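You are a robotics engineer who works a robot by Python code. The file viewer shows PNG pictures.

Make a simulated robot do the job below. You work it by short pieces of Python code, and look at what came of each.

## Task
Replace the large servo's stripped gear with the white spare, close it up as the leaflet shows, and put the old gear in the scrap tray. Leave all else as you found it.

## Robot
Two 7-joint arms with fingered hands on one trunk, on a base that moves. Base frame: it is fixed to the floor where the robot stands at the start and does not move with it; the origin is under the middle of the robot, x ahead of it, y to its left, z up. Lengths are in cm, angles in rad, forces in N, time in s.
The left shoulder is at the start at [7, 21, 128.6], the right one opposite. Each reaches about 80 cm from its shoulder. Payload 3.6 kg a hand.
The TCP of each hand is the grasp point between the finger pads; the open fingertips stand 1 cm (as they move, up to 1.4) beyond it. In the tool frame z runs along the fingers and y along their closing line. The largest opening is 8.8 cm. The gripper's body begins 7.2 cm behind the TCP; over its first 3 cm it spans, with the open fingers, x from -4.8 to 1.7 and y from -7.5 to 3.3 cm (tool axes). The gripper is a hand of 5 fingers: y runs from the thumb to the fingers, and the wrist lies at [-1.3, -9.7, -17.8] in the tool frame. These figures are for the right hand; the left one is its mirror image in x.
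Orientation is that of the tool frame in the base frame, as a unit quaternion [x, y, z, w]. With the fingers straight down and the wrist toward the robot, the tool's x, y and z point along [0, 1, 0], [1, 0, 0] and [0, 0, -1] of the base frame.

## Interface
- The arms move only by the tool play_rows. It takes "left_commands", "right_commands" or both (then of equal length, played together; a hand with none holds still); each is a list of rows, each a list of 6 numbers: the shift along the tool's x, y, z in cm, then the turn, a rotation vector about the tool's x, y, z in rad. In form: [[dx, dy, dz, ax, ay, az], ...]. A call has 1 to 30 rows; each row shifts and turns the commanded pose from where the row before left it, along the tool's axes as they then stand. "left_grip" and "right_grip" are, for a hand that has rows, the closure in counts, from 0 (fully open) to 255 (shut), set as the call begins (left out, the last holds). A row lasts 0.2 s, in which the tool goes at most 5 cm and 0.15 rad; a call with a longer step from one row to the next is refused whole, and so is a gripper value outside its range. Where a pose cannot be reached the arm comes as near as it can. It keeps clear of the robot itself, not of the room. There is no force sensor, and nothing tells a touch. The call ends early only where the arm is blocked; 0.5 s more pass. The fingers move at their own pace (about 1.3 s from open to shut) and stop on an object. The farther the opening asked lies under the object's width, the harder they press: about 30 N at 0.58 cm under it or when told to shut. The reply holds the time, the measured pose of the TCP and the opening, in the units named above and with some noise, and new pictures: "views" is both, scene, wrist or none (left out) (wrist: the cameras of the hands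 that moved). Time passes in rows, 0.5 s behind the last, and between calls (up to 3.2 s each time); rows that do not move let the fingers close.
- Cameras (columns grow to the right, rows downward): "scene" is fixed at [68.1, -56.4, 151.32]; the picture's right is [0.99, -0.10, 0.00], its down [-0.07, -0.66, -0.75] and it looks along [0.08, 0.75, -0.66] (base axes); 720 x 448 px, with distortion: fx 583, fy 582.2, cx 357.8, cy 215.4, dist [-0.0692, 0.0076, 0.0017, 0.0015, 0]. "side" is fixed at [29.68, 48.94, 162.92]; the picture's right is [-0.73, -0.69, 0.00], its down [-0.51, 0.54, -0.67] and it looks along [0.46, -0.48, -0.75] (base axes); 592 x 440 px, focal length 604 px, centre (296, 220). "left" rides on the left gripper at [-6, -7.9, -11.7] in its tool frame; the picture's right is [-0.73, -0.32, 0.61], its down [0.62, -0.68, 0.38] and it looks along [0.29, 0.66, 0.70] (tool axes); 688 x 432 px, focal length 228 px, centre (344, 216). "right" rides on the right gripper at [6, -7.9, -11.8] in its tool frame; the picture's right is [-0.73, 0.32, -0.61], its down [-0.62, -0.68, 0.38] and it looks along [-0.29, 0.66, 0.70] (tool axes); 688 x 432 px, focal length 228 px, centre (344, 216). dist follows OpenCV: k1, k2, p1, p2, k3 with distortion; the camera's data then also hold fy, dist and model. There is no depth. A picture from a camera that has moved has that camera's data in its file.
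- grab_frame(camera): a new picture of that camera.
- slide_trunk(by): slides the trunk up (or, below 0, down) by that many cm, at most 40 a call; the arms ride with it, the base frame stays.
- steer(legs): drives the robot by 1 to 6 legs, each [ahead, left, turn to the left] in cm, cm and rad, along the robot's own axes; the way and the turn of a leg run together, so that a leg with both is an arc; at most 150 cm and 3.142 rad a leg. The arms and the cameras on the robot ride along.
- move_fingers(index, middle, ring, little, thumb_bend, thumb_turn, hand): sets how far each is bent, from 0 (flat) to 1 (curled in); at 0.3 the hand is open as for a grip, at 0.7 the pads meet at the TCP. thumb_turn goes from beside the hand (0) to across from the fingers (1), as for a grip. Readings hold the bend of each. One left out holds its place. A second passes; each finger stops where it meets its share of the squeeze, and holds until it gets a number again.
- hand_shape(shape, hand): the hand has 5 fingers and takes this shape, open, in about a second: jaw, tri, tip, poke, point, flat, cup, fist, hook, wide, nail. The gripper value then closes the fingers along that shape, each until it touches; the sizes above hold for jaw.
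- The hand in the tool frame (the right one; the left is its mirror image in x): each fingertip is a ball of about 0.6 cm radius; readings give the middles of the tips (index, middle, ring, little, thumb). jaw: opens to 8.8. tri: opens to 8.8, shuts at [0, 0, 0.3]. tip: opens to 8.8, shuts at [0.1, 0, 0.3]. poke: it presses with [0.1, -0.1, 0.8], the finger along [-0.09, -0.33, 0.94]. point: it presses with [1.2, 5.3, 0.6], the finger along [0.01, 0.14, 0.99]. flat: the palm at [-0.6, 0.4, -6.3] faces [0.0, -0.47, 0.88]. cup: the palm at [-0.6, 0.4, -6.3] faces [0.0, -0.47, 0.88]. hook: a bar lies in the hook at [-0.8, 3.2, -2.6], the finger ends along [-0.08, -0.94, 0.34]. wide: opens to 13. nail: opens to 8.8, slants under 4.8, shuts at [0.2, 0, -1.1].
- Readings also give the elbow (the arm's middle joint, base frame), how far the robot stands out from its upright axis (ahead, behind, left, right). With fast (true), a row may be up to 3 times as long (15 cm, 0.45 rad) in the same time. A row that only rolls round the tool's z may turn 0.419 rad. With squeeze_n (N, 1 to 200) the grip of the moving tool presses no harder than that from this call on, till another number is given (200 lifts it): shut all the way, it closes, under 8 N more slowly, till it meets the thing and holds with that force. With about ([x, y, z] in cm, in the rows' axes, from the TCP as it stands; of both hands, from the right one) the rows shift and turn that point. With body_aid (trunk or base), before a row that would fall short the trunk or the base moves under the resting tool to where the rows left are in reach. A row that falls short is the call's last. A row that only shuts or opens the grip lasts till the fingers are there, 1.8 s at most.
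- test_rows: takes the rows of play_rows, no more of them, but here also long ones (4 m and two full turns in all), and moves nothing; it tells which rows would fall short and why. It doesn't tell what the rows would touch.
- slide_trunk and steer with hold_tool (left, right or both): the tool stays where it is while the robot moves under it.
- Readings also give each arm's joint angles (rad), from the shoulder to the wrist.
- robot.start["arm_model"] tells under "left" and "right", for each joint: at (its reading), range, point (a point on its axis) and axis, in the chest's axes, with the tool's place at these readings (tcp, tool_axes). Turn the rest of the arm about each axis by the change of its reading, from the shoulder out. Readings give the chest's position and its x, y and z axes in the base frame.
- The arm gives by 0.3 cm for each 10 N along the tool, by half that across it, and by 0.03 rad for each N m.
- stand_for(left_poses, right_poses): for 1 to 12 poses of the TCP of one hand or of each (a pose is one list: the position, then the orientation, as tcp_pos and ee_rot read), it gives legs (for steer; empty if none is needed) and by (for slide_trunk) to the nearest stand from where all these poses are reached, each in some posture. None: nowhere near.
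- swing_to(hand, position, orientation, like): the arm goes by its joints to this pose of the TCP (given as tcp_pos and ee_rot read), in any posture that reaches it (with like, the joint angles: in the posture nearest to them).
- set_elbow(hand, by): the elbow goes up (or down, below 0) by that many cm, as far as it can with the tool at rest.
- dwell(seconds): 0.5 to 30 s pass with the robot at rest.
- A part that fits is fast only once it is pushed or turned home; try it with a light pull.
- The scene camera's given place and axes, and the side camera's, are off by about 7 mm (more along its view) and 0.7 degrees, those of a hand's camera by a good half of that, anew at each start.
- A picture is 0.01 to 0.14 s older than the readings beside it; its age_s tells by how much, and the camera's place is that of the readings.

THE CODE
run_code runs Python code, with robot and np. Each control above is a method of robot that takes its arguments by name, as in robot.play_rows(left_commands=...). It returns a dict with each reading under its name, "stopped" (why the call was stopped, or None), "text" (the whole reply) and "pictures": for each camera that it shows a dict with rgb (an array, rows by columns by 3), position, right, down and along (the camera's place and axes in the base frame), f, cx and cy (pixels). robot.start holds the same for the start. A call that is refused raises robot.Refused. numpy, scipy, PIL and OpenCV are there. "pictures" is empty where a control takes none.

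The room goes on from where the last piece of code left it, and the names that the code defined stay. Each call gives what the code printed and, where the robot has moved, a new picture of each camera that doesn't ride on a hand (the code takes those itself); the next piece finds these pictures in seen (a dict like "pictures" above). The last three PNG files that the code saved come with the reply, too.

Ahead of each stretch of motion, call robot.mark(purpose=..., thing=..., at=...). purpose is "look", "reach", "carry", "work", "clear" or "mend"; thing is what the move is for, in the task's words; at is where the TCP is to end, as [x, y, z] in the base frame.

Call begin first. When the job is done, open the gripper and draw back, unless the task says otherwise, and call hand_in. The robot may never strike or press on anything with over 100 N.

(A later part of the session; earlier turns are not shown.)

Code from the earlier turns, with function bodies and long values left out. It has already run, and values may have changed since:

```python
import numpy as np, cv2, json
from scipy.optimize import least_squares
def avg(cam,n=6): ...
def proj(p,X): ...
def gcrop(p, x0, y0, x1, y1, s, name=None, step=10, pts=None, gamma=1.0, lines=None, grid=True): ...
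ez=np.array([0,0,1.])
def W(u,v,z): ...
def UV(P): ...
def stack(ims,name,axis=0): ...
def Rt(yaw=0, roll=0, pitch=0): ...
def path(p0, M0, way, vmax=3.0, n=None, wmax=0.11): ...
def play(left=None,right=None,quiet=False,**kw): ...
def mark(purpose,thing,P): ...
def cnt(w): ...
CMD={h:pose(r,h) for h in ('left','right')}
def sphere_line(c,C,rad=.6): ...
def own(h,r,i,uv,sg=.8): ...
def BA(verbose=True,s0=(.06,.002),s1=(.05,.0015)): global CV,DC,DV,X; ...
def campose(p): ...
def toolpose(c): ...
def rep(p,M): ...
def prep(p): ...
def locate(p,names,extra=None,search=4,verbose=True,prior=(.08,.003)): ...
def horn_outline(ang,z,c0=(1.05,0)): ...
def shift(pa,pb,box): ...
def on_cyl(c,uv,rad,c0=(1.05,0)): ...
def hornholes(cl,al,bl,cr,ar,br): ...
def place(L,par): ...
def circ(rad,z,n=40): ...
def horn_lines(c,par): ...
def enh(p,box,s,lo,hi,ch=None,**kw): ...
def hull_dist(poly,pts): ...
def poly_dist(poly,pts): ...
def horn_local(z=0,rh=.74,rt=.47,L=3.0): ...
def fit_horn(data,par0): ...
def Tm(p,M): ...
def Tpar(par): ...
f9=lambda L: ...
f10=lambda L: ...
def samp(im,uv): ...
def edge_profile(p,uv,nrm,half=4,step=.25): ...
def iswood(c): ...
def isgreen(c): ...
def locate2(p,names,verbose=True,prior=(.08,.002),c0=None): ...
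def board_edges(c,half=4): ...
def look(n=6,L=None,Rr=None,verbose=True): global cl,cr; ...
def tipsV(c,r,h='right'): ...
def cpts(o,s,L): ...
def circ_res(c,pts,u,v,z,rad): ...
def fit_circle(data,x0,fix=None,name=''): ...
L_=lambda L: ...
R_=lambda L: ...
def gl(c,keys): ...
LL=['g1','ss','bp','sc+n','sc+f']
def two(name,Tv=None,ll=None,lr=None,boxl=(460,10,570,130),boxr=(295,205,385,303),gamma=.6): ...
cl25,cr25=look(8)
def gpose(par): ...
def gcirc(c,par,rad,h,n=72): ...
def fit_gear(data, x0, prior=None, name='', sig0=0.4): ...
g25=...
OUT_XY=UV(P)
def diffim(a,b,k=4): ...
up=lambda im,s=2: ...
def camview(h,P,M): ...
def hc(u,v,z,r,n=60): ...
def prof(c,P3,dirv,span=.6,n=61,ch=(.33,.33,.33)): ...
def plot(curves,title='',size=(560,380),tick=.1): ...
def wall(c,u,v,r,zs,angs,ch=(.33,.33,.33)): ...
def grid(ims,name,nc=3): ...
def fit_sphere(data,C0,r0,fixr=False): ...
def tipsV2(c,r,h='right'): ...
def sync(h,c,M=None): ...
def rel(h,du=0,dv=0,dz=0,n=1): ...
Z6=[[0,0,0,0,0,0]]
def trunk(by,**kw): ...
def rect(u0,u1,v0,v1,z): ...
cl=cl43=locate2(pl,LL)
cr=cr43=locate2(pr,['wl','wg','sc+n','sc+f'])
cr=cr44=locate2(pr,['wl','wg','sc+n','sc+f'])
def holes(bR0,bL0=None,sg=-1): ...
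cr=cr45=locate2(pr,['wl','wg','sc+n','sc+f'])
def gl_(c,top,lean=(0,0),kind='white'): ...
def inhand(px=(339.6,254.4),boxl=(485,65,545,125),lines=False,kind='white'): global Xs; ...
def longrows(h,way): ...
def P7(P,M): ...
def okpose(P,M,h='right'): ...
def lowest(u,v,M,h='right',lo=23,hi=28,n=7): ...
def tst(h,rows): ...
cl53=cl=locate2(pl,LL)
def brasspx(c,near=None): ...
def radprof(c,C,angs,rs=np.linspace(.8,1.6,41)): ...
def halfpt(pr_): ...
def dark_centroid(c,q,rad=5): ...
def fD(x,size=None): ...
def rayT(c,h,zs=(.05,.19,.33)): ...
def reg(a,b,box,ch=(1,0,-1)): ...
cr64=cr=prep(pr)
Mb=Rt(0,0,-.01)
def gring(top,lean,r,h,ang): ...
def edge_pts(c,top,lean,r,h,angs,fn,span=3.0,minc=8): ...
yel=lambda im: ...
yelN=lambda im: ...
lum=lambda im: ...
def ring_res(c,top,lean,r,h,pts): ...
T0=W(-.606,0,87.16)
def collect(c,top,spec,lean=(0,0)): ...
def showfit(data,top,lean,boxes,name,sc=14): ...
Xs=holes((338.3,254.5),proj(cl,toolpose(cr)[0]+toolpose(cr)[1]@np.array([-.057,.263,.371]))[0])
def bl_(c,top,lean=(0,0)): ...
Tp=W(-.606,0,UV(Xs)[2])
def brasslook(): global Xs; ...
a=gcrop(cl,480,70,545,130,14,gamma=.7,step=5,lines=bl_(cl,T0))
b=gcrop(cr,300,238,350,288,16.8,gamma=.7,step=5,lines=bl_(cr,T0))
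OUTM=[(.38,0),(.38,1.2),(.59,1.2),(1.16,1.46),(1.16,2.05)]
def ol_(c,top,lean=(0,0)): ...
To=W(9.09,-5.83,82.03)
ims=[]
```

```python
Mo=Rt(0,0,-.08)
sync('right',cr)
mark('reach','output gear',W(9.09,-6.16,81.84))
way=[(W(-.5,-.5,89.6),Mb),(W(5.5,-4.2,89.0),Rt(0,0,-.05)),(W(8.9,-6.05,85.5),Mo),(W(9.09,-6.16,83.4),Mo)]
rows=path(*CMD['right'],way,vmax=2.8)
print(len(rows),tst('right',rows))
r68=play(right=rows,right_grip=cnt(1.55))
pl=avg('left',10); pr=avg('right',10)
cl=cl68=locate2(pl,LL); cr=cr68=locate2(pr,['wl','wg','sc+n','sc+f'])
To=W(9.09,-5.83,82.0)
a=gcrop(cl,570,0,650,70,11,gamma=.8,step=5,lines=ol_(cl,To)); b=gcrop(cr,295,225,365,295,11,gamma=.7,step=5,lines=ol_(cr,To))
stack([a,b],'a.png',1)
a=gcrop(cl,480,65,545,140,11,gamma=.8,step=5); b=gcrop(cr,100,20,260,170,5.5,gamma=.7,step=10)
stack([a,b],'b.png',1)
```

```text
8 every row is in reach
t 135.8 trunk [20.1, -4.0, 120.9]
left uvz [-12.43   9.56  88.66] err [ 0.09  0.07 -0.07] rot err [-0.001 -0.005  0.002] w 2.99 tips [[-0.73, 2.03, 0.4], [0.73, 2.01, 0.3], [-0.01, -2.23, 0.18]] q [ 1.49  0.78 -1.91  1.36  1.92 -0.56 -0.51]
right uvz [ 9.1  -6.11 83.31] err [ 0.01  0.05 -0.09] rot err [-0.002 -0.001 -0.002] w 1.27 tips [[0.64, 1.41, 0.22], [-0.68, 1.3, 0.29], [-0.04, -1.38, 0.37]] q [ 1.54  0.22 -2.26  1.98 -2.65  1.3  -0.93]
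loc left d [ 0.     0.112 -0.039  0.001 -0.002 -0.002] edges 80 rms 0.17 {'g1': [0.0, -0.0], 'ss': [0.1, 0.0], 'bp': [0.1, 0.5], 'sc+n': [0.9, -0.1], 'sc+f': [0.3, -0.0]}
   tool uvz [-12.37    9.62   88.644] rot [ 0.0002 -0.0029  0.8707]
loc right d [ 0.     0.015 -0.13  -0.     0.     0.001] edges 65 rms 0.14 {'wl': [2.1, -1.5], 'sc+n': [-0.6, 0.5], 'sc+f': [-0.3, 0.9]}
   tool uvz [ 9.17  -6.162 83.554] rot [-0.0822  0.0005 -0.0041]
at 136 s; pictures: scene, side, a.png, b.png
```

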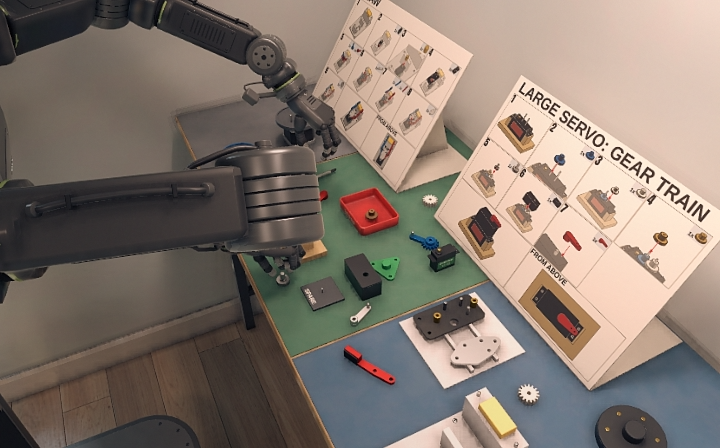

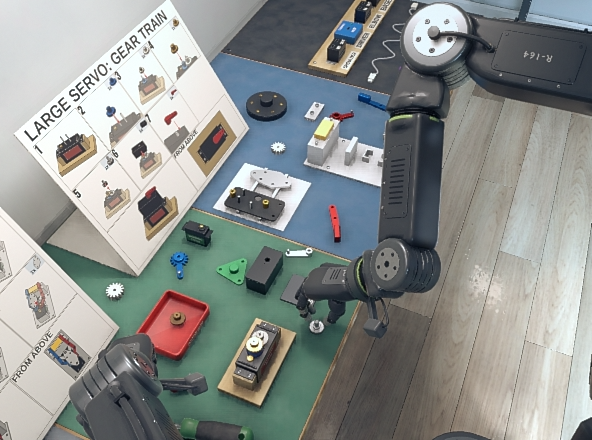

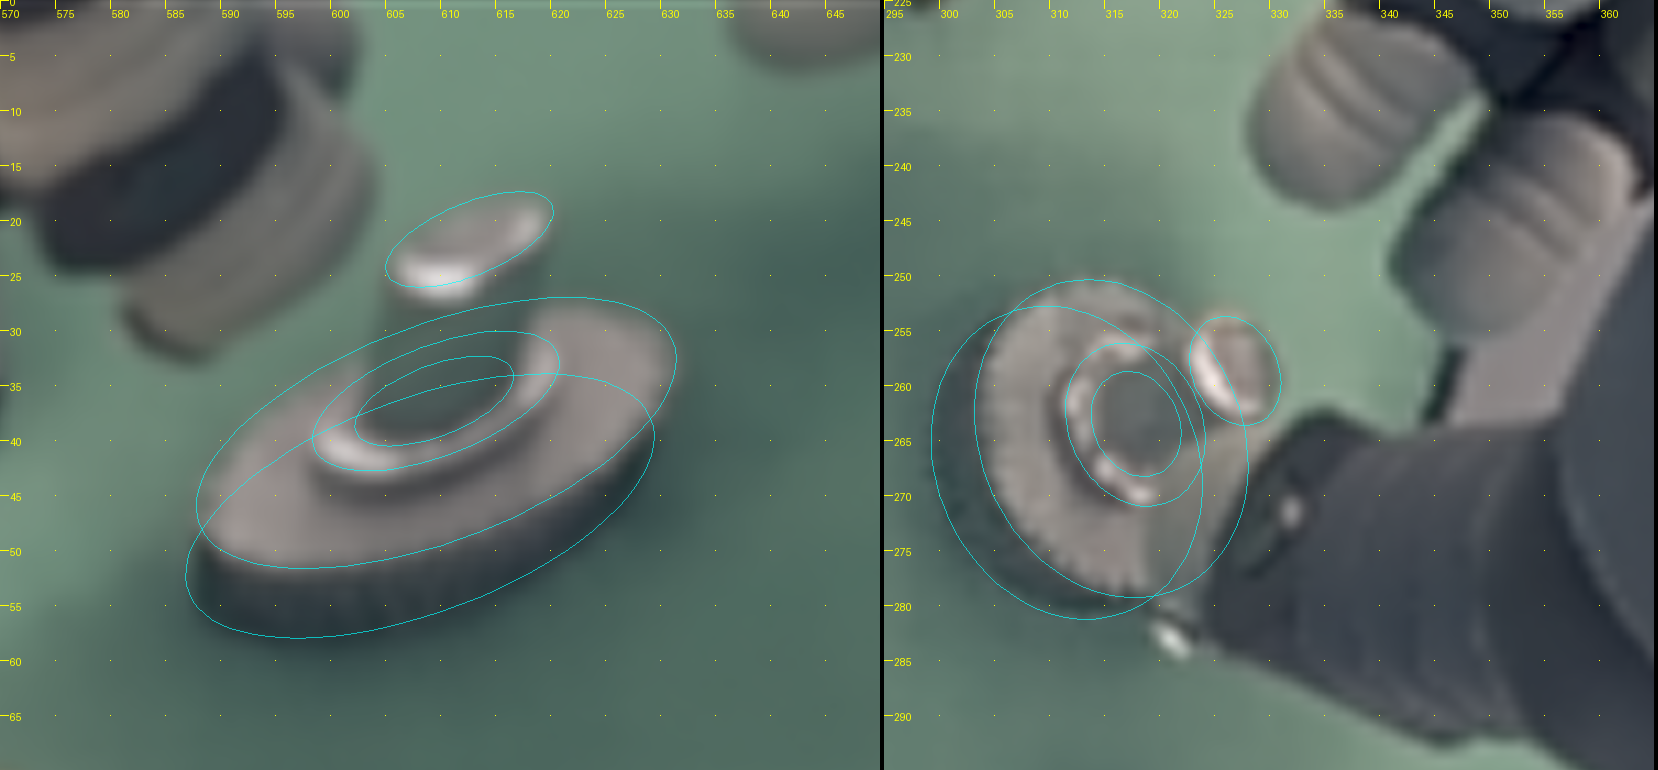

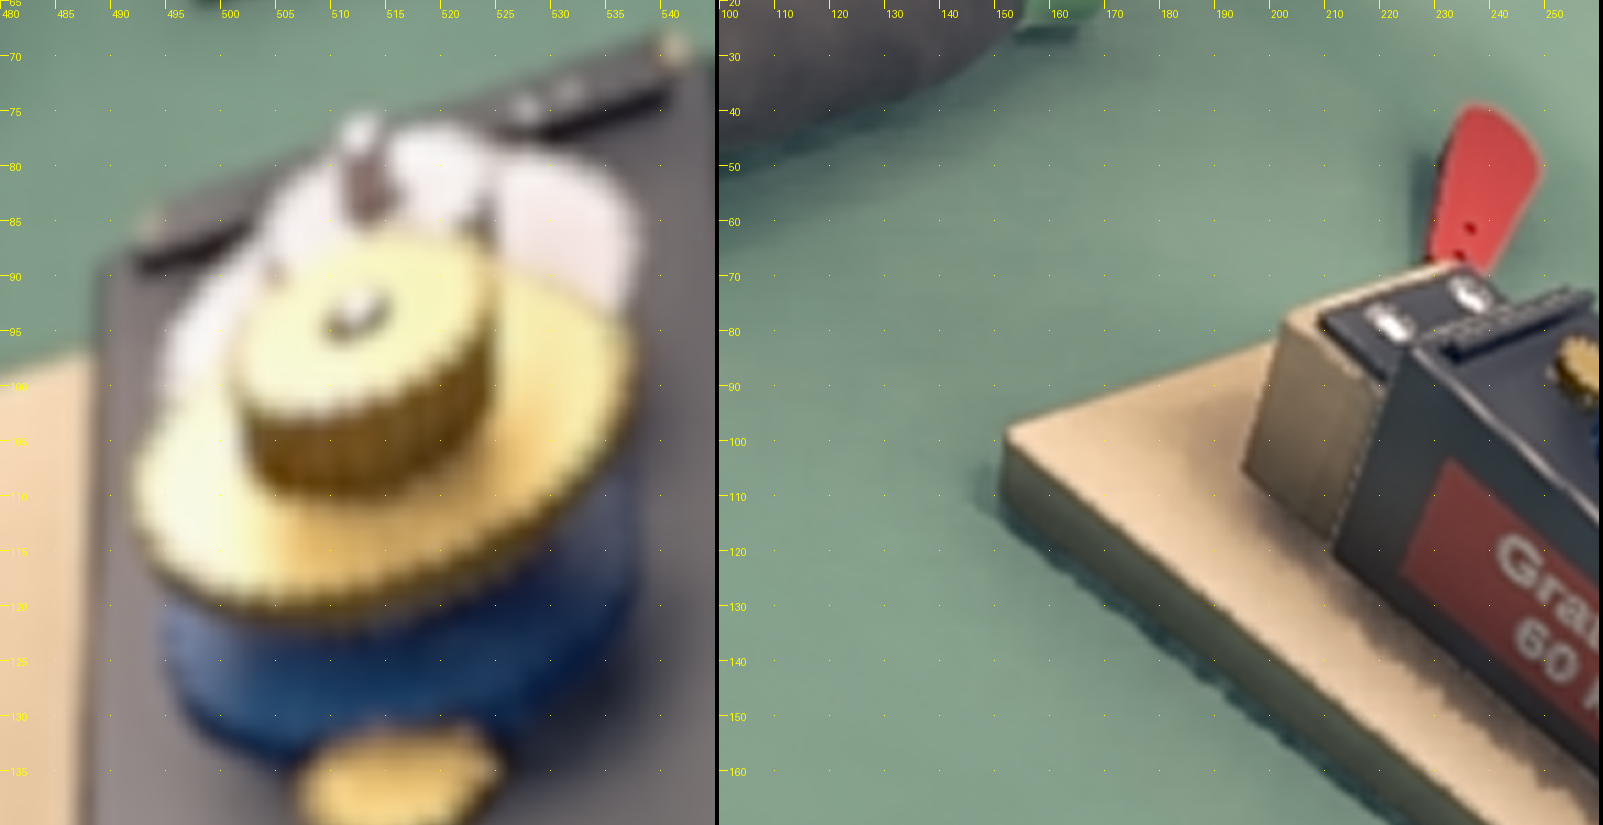

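```python
r69=play(right=rel('right',-.05,0,-1.5,3))
pl=avg('left',10); pr=avg('right',10)
cl=cl69=locate2(pl,LL); cr=cr69=locate2(pr,['wg','sc+n','sc+f'])
Tv=tipsV2(cr,r69); print([UV(t).round(2) for t in Tv[[0,1,4]]])
def tipl(c,Tv): return [sphere_line(c,Tv[i],r_) for i,r_ in ((0,.55),(1,.57),(4,.68))]
a=gcrop(cl,570,0,660,70,10,gamma=.8,step=5,lines=ol_(cl,To)+tipl(cl,Tv)); b=gcrop(cr,300,220,370,290,11,gamma=.7,step=5,lines=ol_(cr,To))
stack([a,b],'a.png',1)
```

```text
t 136.8 trunk [20.09, -4.0, 120.9]
left uvz [-12.43   9.56  88.66] err [ 0.09  0.07 -0.07] rot err [-0.002 -0.004 -0.001] w 2.99 tips [[-0.73, 2.03, 0.4], [0.73, 2.01, 0.3], [-0.01, -2.23, 0.18]] q [ 1.49  0.78 -1.91  1.36  1.92 -0.56 -0.51]
right uvz [ 9.22 -6.25 81.95] err [ 0.18 -0.09  0.05] rot err [-0.004 -0.002 -0.003] w 1.27 tips [[0.64, 1.41, 0.22], [-0.68, 1.3, 0.29], [-0.04, -1.38, 0.37]] q [ 1.5   0.21 -2.28  1.94 -2.68  1.29 -0.92]
loc left d [-0.002  0.113 -0.048  0.001 -0.002 -0.002] edges 80 rms 0.17 {'g1': [-0.0, -0.0], 'ss': [0.1, 0.1], 'bp': [0.1, 0.4], 'sc+n': [0.9, -0.3], 'sc+f': [0.3, 0.0]}
   tool uvz [-12.376   9.614  88.649] rot [ 0.0004 -0.0029  0.8706]
loc right d [ 0.067 -0.066 -0.087 -0.001  0.    -0.001] edges 65 rms 0.12 {'sc+n': [-0.3, 1.1], 'sc+f': [-0.1, 1.5]}
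   tool uvz [ 9.11  -6.266 81.96 ] rot [-0.0837 -0.0018 -0.0035]
[array([ 8.46, -4.7 , 81.72]), array([ 9.79, -4.8 , 81.64]), array([ 9.15, -7.47, 81.34])]
at 137 s; pictures: scene, side, a.png
```

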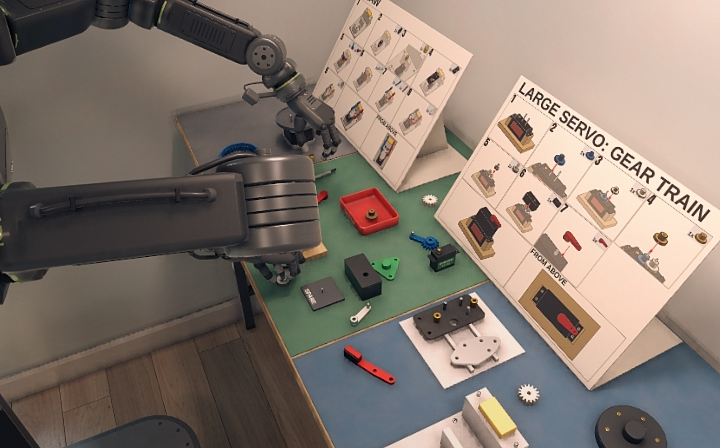

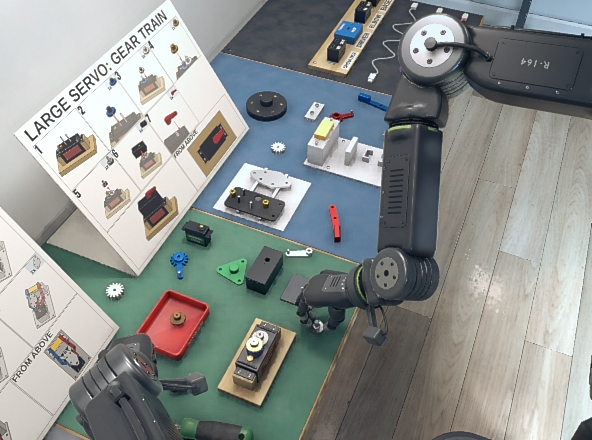

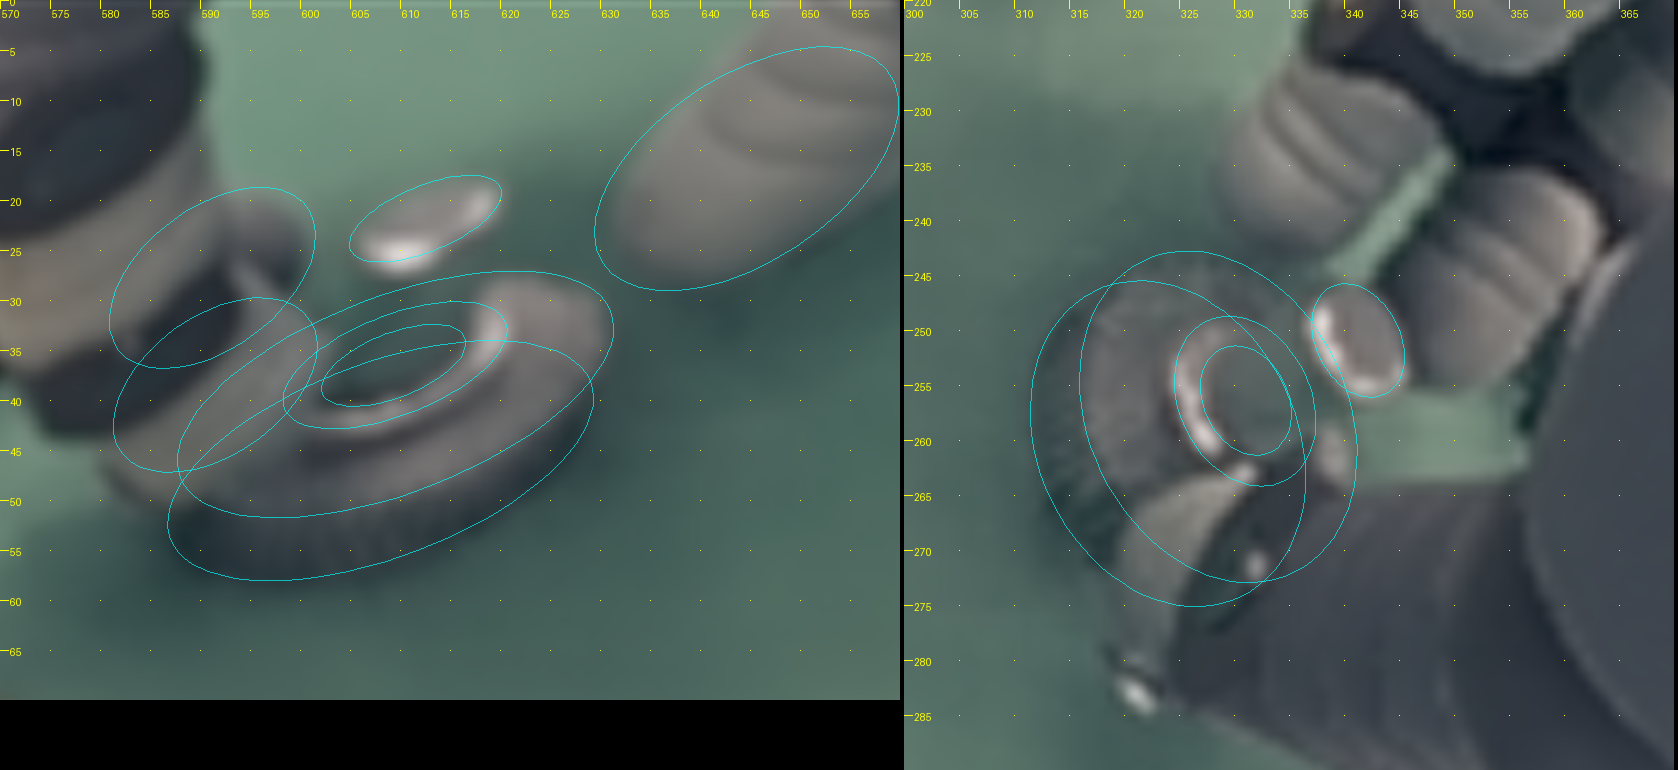

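```python
r70=play(right=rel('right',-.01,.11,-.13)+Z6*6,right_grip=252,squeeze_n=2.0)
pl=avg('left',10); pr=avg('right',10)
cl=cl70=locate2(pl,LL); cr=cr70=locate2(pr,['wg','sc+n','sc+f'])
a=gcrop(cl,570,0,660,70,10,gamma=.8,step=5,lines=ol_(cl,To)); b=gcrop(cr,300,220,370,290,11,gamma=.7,step=5,lines=ol_(cr,To))
stack([a,b],'a.png',1)
```

```text
t 138.3 trunk [20.06, -4.0, 120.9]
left uvz [-12.44   9.55  88.66] err [ 0.09  0.06 -0.07] rot err [-0.002 -0.004  0.001] w 2.99 tips [[-0.73, 2.03, 0.4], [0.73, 2.01, 0.3], [-0.01, -2.23, 0.18]] q [ 1.49  0.78 -1.91  1.36  1.92 -0.56 -0.51]
right uvz [ 8.98 -6.16 81.84] err [-0.05 -0.11  0.07] rot err [-0.003 -0.    -0.001] w 0.04 tips [[0.68, 0.77, 0.37], [-0.78, 0.77, 0.38], [-0.04, -0.57, 0.29]] q [ 1.5   0.21 -2.28  1.93 -2.68  1.29 -0.92]
loc left d [-0.008  0.108 -0.044  0.002 -0.002 -0.002] edges 80 rms 0.18 {'g1': [-0.0, -0.1], 'ss': [0.0, 0.3], 'bp': [0.1, 0.3], 'sc+n': [0.7, -0.3], 'sc+f': [0.1, 0.2]}
   tool uvz [-12.382   9.6    88.65 ] rot [ 0.0005 -0.0031  0.8701]
loc right d [-0.103  0.008 -0.071  0.     0.001  0.001] edges 65 rms 0.11 {'sc+n': [-0.4, 1.0], 'sc+f': [-1.0, 0.9]}
   tool uvz [ 9.039 -6.168 81.796] rot [-0.0843 -0.0004 -0.0038]
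at 138 s; pictures: scene, side, a.png
```

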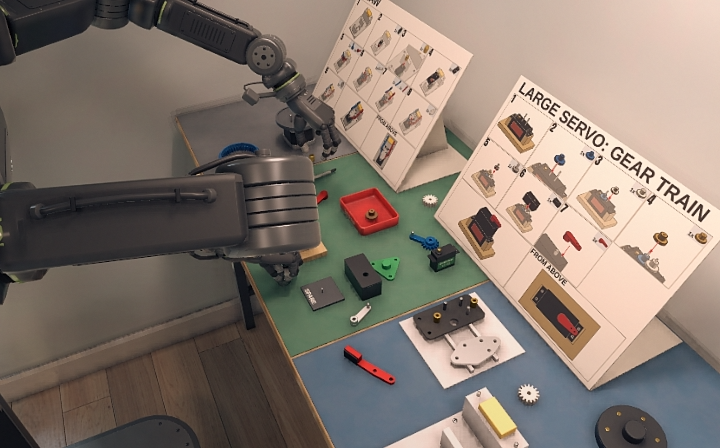

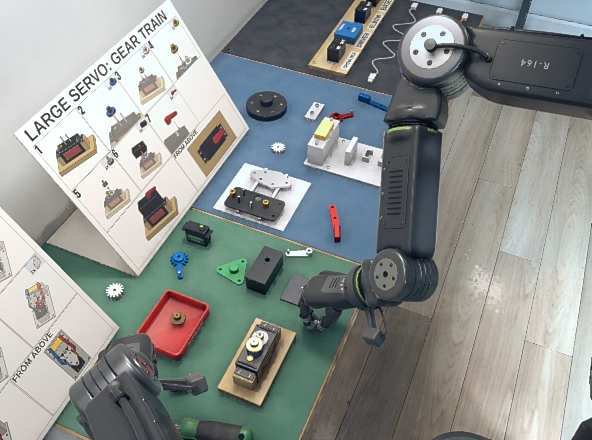

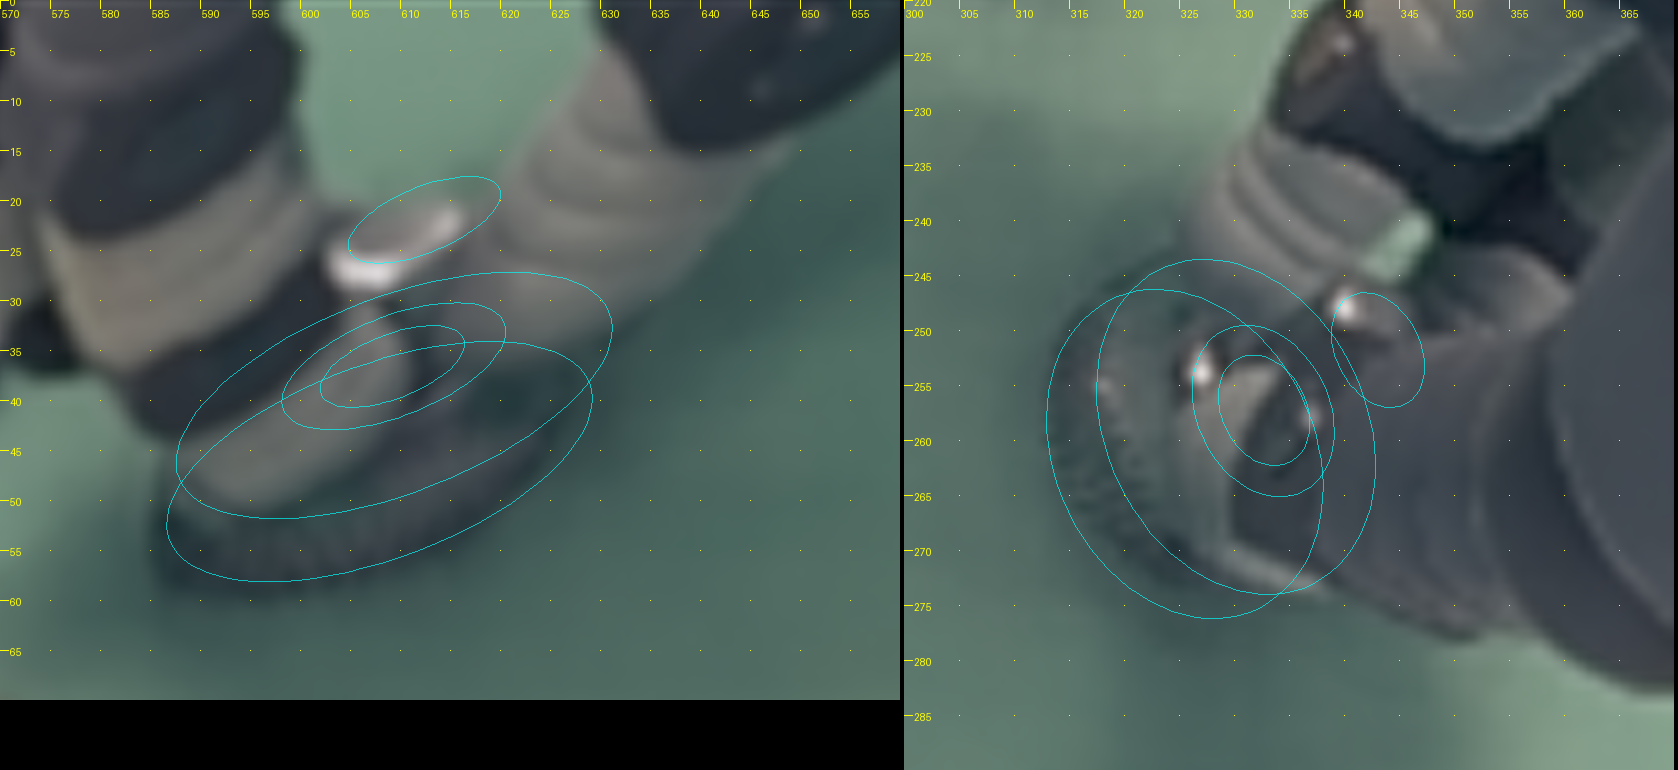

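```python
sync('right',cr); p0=UV(CMD['right'][0])
mark('carry','output gear',W(1.07,-.46,88.4))
way=[(W(p0[0],p0[1],83.5),Mo),(W(p0[0]-.8,p0[1]+.5,87.3),Mo),(W(4.5,-2.9,89.6),Mo),(W(1.07,-.46,89.45),Mo)]
rows=[[0,0,-.3,0,0,0]]; pst=CMD['right'][0]+CMD['right'][1]@np.array([0,0,-.3])
rows+=path(pst,CMD['right'][1],way,vmax=2.2)
print(len(rows),tst('right',rows))
r71=play(right=rows)
cl71,cr71=look(14,Rr=['wl','wg','sc+n','sc+f'])
p,M=toolpose(cr); To=W(1.09,0,UV(p)[2]+.19)
a=gcrop(cl,480,25,550,100,12,gamma=.7,step=5,lines=ol_(cl,To)); b=gcrop(cr,305,230,360,285,16,gamma=.7,step=5,lines=ol_(cr,To))
stack([a,b],'a.png',1)
a=gcrop(cl,480,25,550,100,12,gamma=.7,step=5); b=gcrop(cr,305,230,360,285,16,gamma=.7,step=5)
stack([a,b],'b.png',1)
```

```text
10 every row is in reach
t 141.0 trunk [20.09, -3.96, 120.9]
left uvz [-12.43   9.56  88.67] err [ 0.09  0.07 -0.06] rot err [-0.002 -0.004  0.001] w 2.99 tips [[-0.73, 2.03, 0.4], [0.73, 2.01, 0.3], [-0.01, -2.23, 0.18]] q [ 1.49  0.78 -1.92  1.36  1.92 -0.56 -0.51]
right uvz [ 1.21 -0.24 89.33] err [ 0.14  0.22 -0.12] rot err [-0.002 -0.001 -0.002] w 0.04 tips [[0.79, 0.79, 0.39], [-0.77, 0.65, 0.45], [-0.07, -0.51, 0.27]] q [ 1.62  0.05 -2.1   1.71 -2.37  1.24 -1.15]
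loc left d [-0.006  0.12  -0.021  0.001 -0.002 -0.002] edges 80 rms 0.18 {'g1': [-0.1, -0.1], 'ss': [0.2, 0.1], 'bp': [0.1, 0.4], 'sc+n': [0.8, -0.1], 'sc+f': [0.3, -0.1]}
   tool uvz [-12.377   9.626  88.641] rot [ 0.0003 -0.0028  0.8708]
loc right d [ 0.011 -0.126  0.002 -0.    -0.001 -0.001] edges 63 rms 0.18 {'wl': [-0.1, 0.0], 'sc+n': [-0.9, -0.6], 'sc+f': [-0.7, -0.3]}
   tool uvz [ 1.119 -0.336 89.414] rot [-0.0839 -0.0015 -0.0031]
at 141 s; pictures: scene, side, a.png, b.png
```

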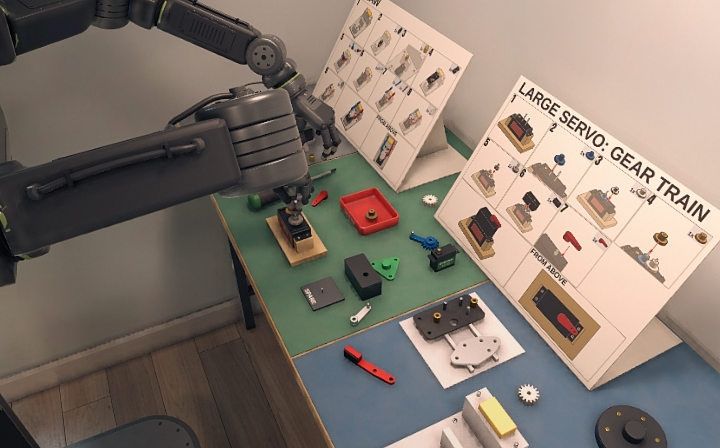

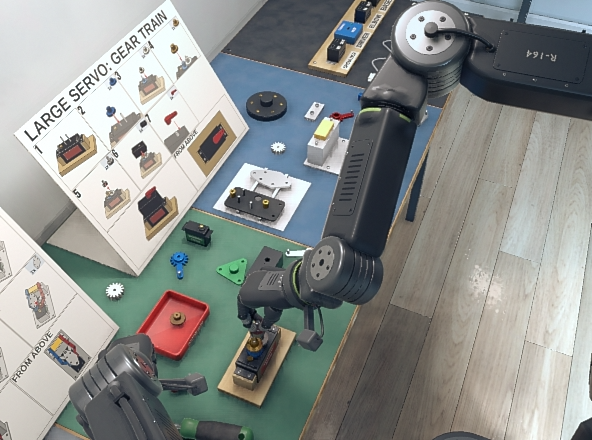

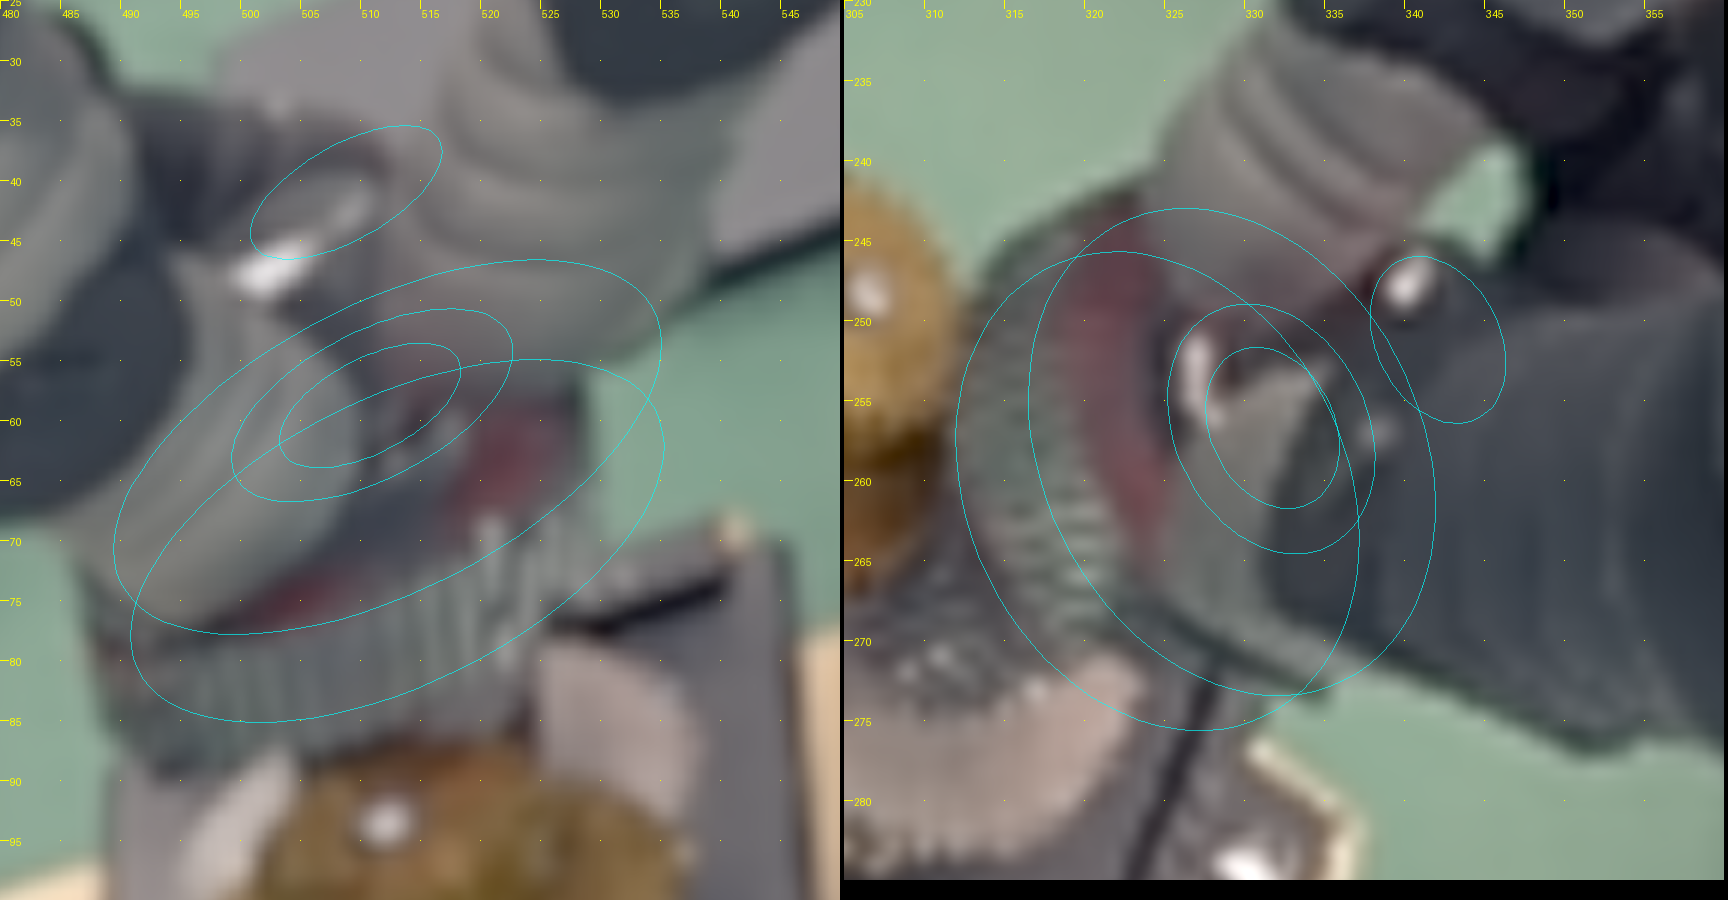

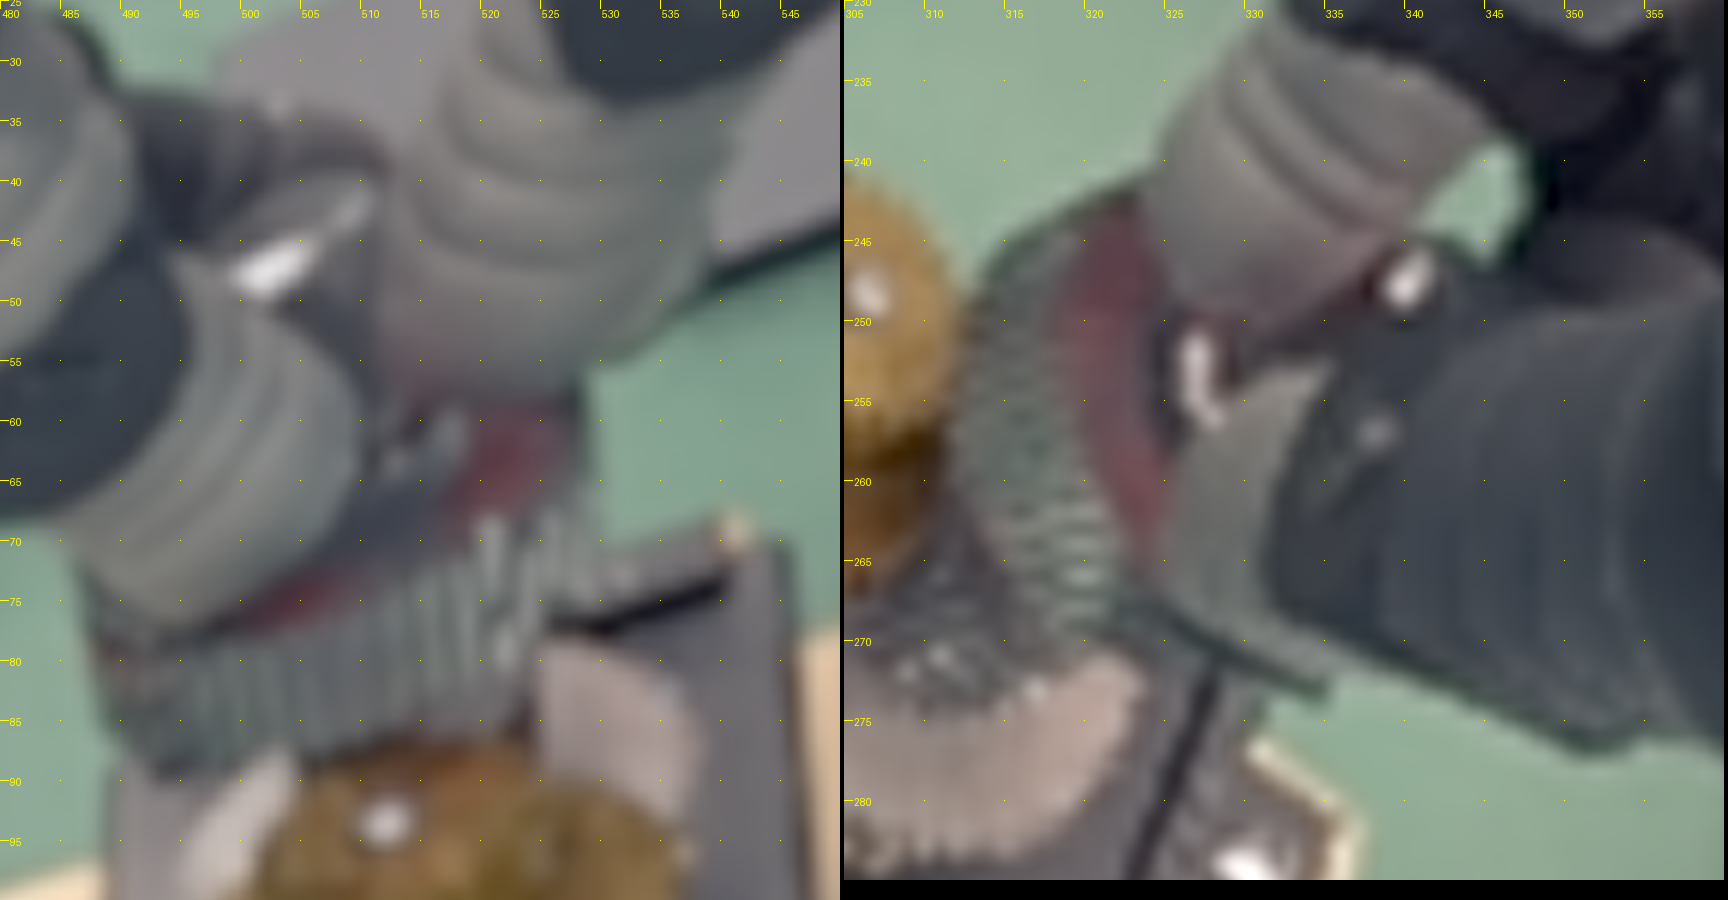

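```python
def fit_rings(data,top0,lean0=(0,0),H=2.05,name='',lp=.15):
    def f(x):
        top=W(*x[:3]); out=[]
        for c,m,pts,sg in data:
            pts=np.array(pts,float)
            if m[0]==0: out.append((proj(c,gring(top,x[3:5],0,m[1],0))[0]-pts)/sg)
            else: out.append(ring_res(c,top,x[3:5],m[0],m[1],pts)/sg)
        out.append((x[3:5]-np.array(lean0))/lp); return np.concatenate(out)
    s=least_squares(f,np.r_[UV(top0),lean0],loss='soft_l1',diff_step=None,x_scale=[1,1,1,.5,.5]); x=s.x
    C=np.linalg.inv(s.jac.T@s.jac); J=np.array([[1,0,0,-H,0],[0,1,0,0,-H]])
    bot=UV(gring(W(*x[:3]),x[3:5],0,H,0)[0])
    print(name,'top',x[:3].round(3),'lean deg',np.degrees(x[3:5]).round(1),'+-',np.degrees(np.sqrt(np.diag(C))[3:]).round(1),'bottom',bot.round(3),'+-',np.sqrt(np.diag(J@C@J.T)).round(3),'rms',np.sqrt((s.fun**2).mean()).round(2))
    return W(*x[:3]),x[3:5],bot
dat=[(cl,(1.11,1.46),[(492,78.7),(497,78.7),(503,77.8),(509,75.3),(515,72.3),(520,69),(525,65),(528,60)],.8),
(cl,(1.13,2.05),[(491,88.7),(496,89.7),(501,88.5),(526,75.3),(529,70.5)],.8),
(cl,(1.13,1.75),[(487,78),(529.3,63)],.4),
(cl,(0,0.03),(505.6,43.3),.7),
(cr,(1.11,1.46),[(322.7,241.7),(320,244),(318.3,249),(318.5,254),(320,259),(322.5,264)],.8),
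(cr,(1.13,2.05),[(315,245.3),(313,248.3),(311.7,253),(311.7,258),(313,262.5),(315.5,267),(319,270)],.6),
(cr,(.52,1.22),[(327,252),(327.2,254.5),(328,256.3)],.5),(cr,(.33,.04),[(340,248)],.5),(cl,(.33,.04),[(502.5,47.5),(509.3,42.7)],.5)]
top,lean,bot=fit_rings(dat,To)
a=gcrop(cl,480,25,550,100,12,gamma=.7,step=5,lines=ol_(cl,top,lean)); b=gcrop(cr,305,230,360,285,16,gamma=.7,step=5,lines=ol_(cr,top,lean))
stack([a,b],'a.png',1)
Tv=tipsV2(cr,r71); print([UV(t).round(2) for t in Tv[[0,1,4]]])
```

```text
top [ 1.292  0.278 89.435] lean deg [12.2  0.9] +- [2.3 1.1] bottom [ 0.865  0.245 87.43 ] +- [0.046 0.019] rms 1.09
[array([ 0.33,  0.62, 88.95]), array([ 1.89,  0.49, 88.88]), array([ 1.19, -0.68, 88.96])]
at 141 s; pictures: a.png
```

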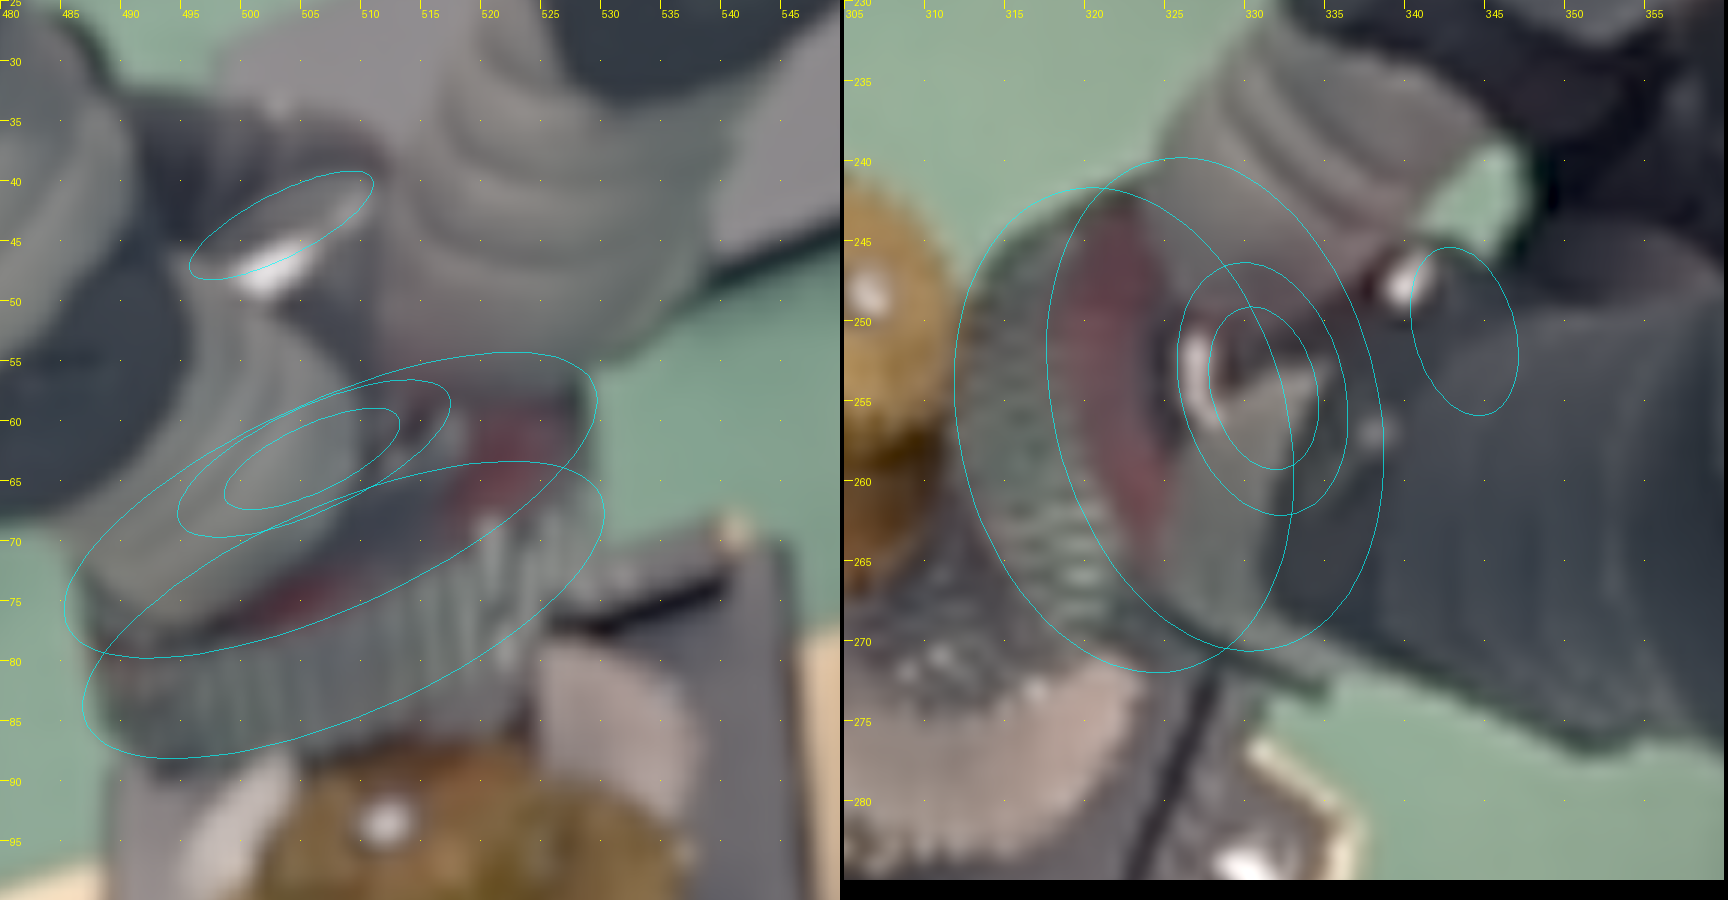

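```python
pl=avg('left',30); pr=avg('right',30); cl=dict(cl,rgbf=pl['rgbf']); cr=dict(cr,rgbf=pr['rgbf'])
stack([enh(cl,(480,30,540,95),14,15,130,step=5),enh(cr,(305,232,355,282),18,15,130,step=5)],'a.png',1)
stack([enh(c,(305,232,355,282),12,10,110,step=5) for c in (cr69,cr70,cr25)],'b.png',1)
stack([enh(cl70,(580,10,640,65),12,10,110,step=5),enh(cl25,(480,25,540,85),11,10,130,step=5)],'c.png',1)
```

```text
at 141 s; pictures: a.png, b.png, c.png
```

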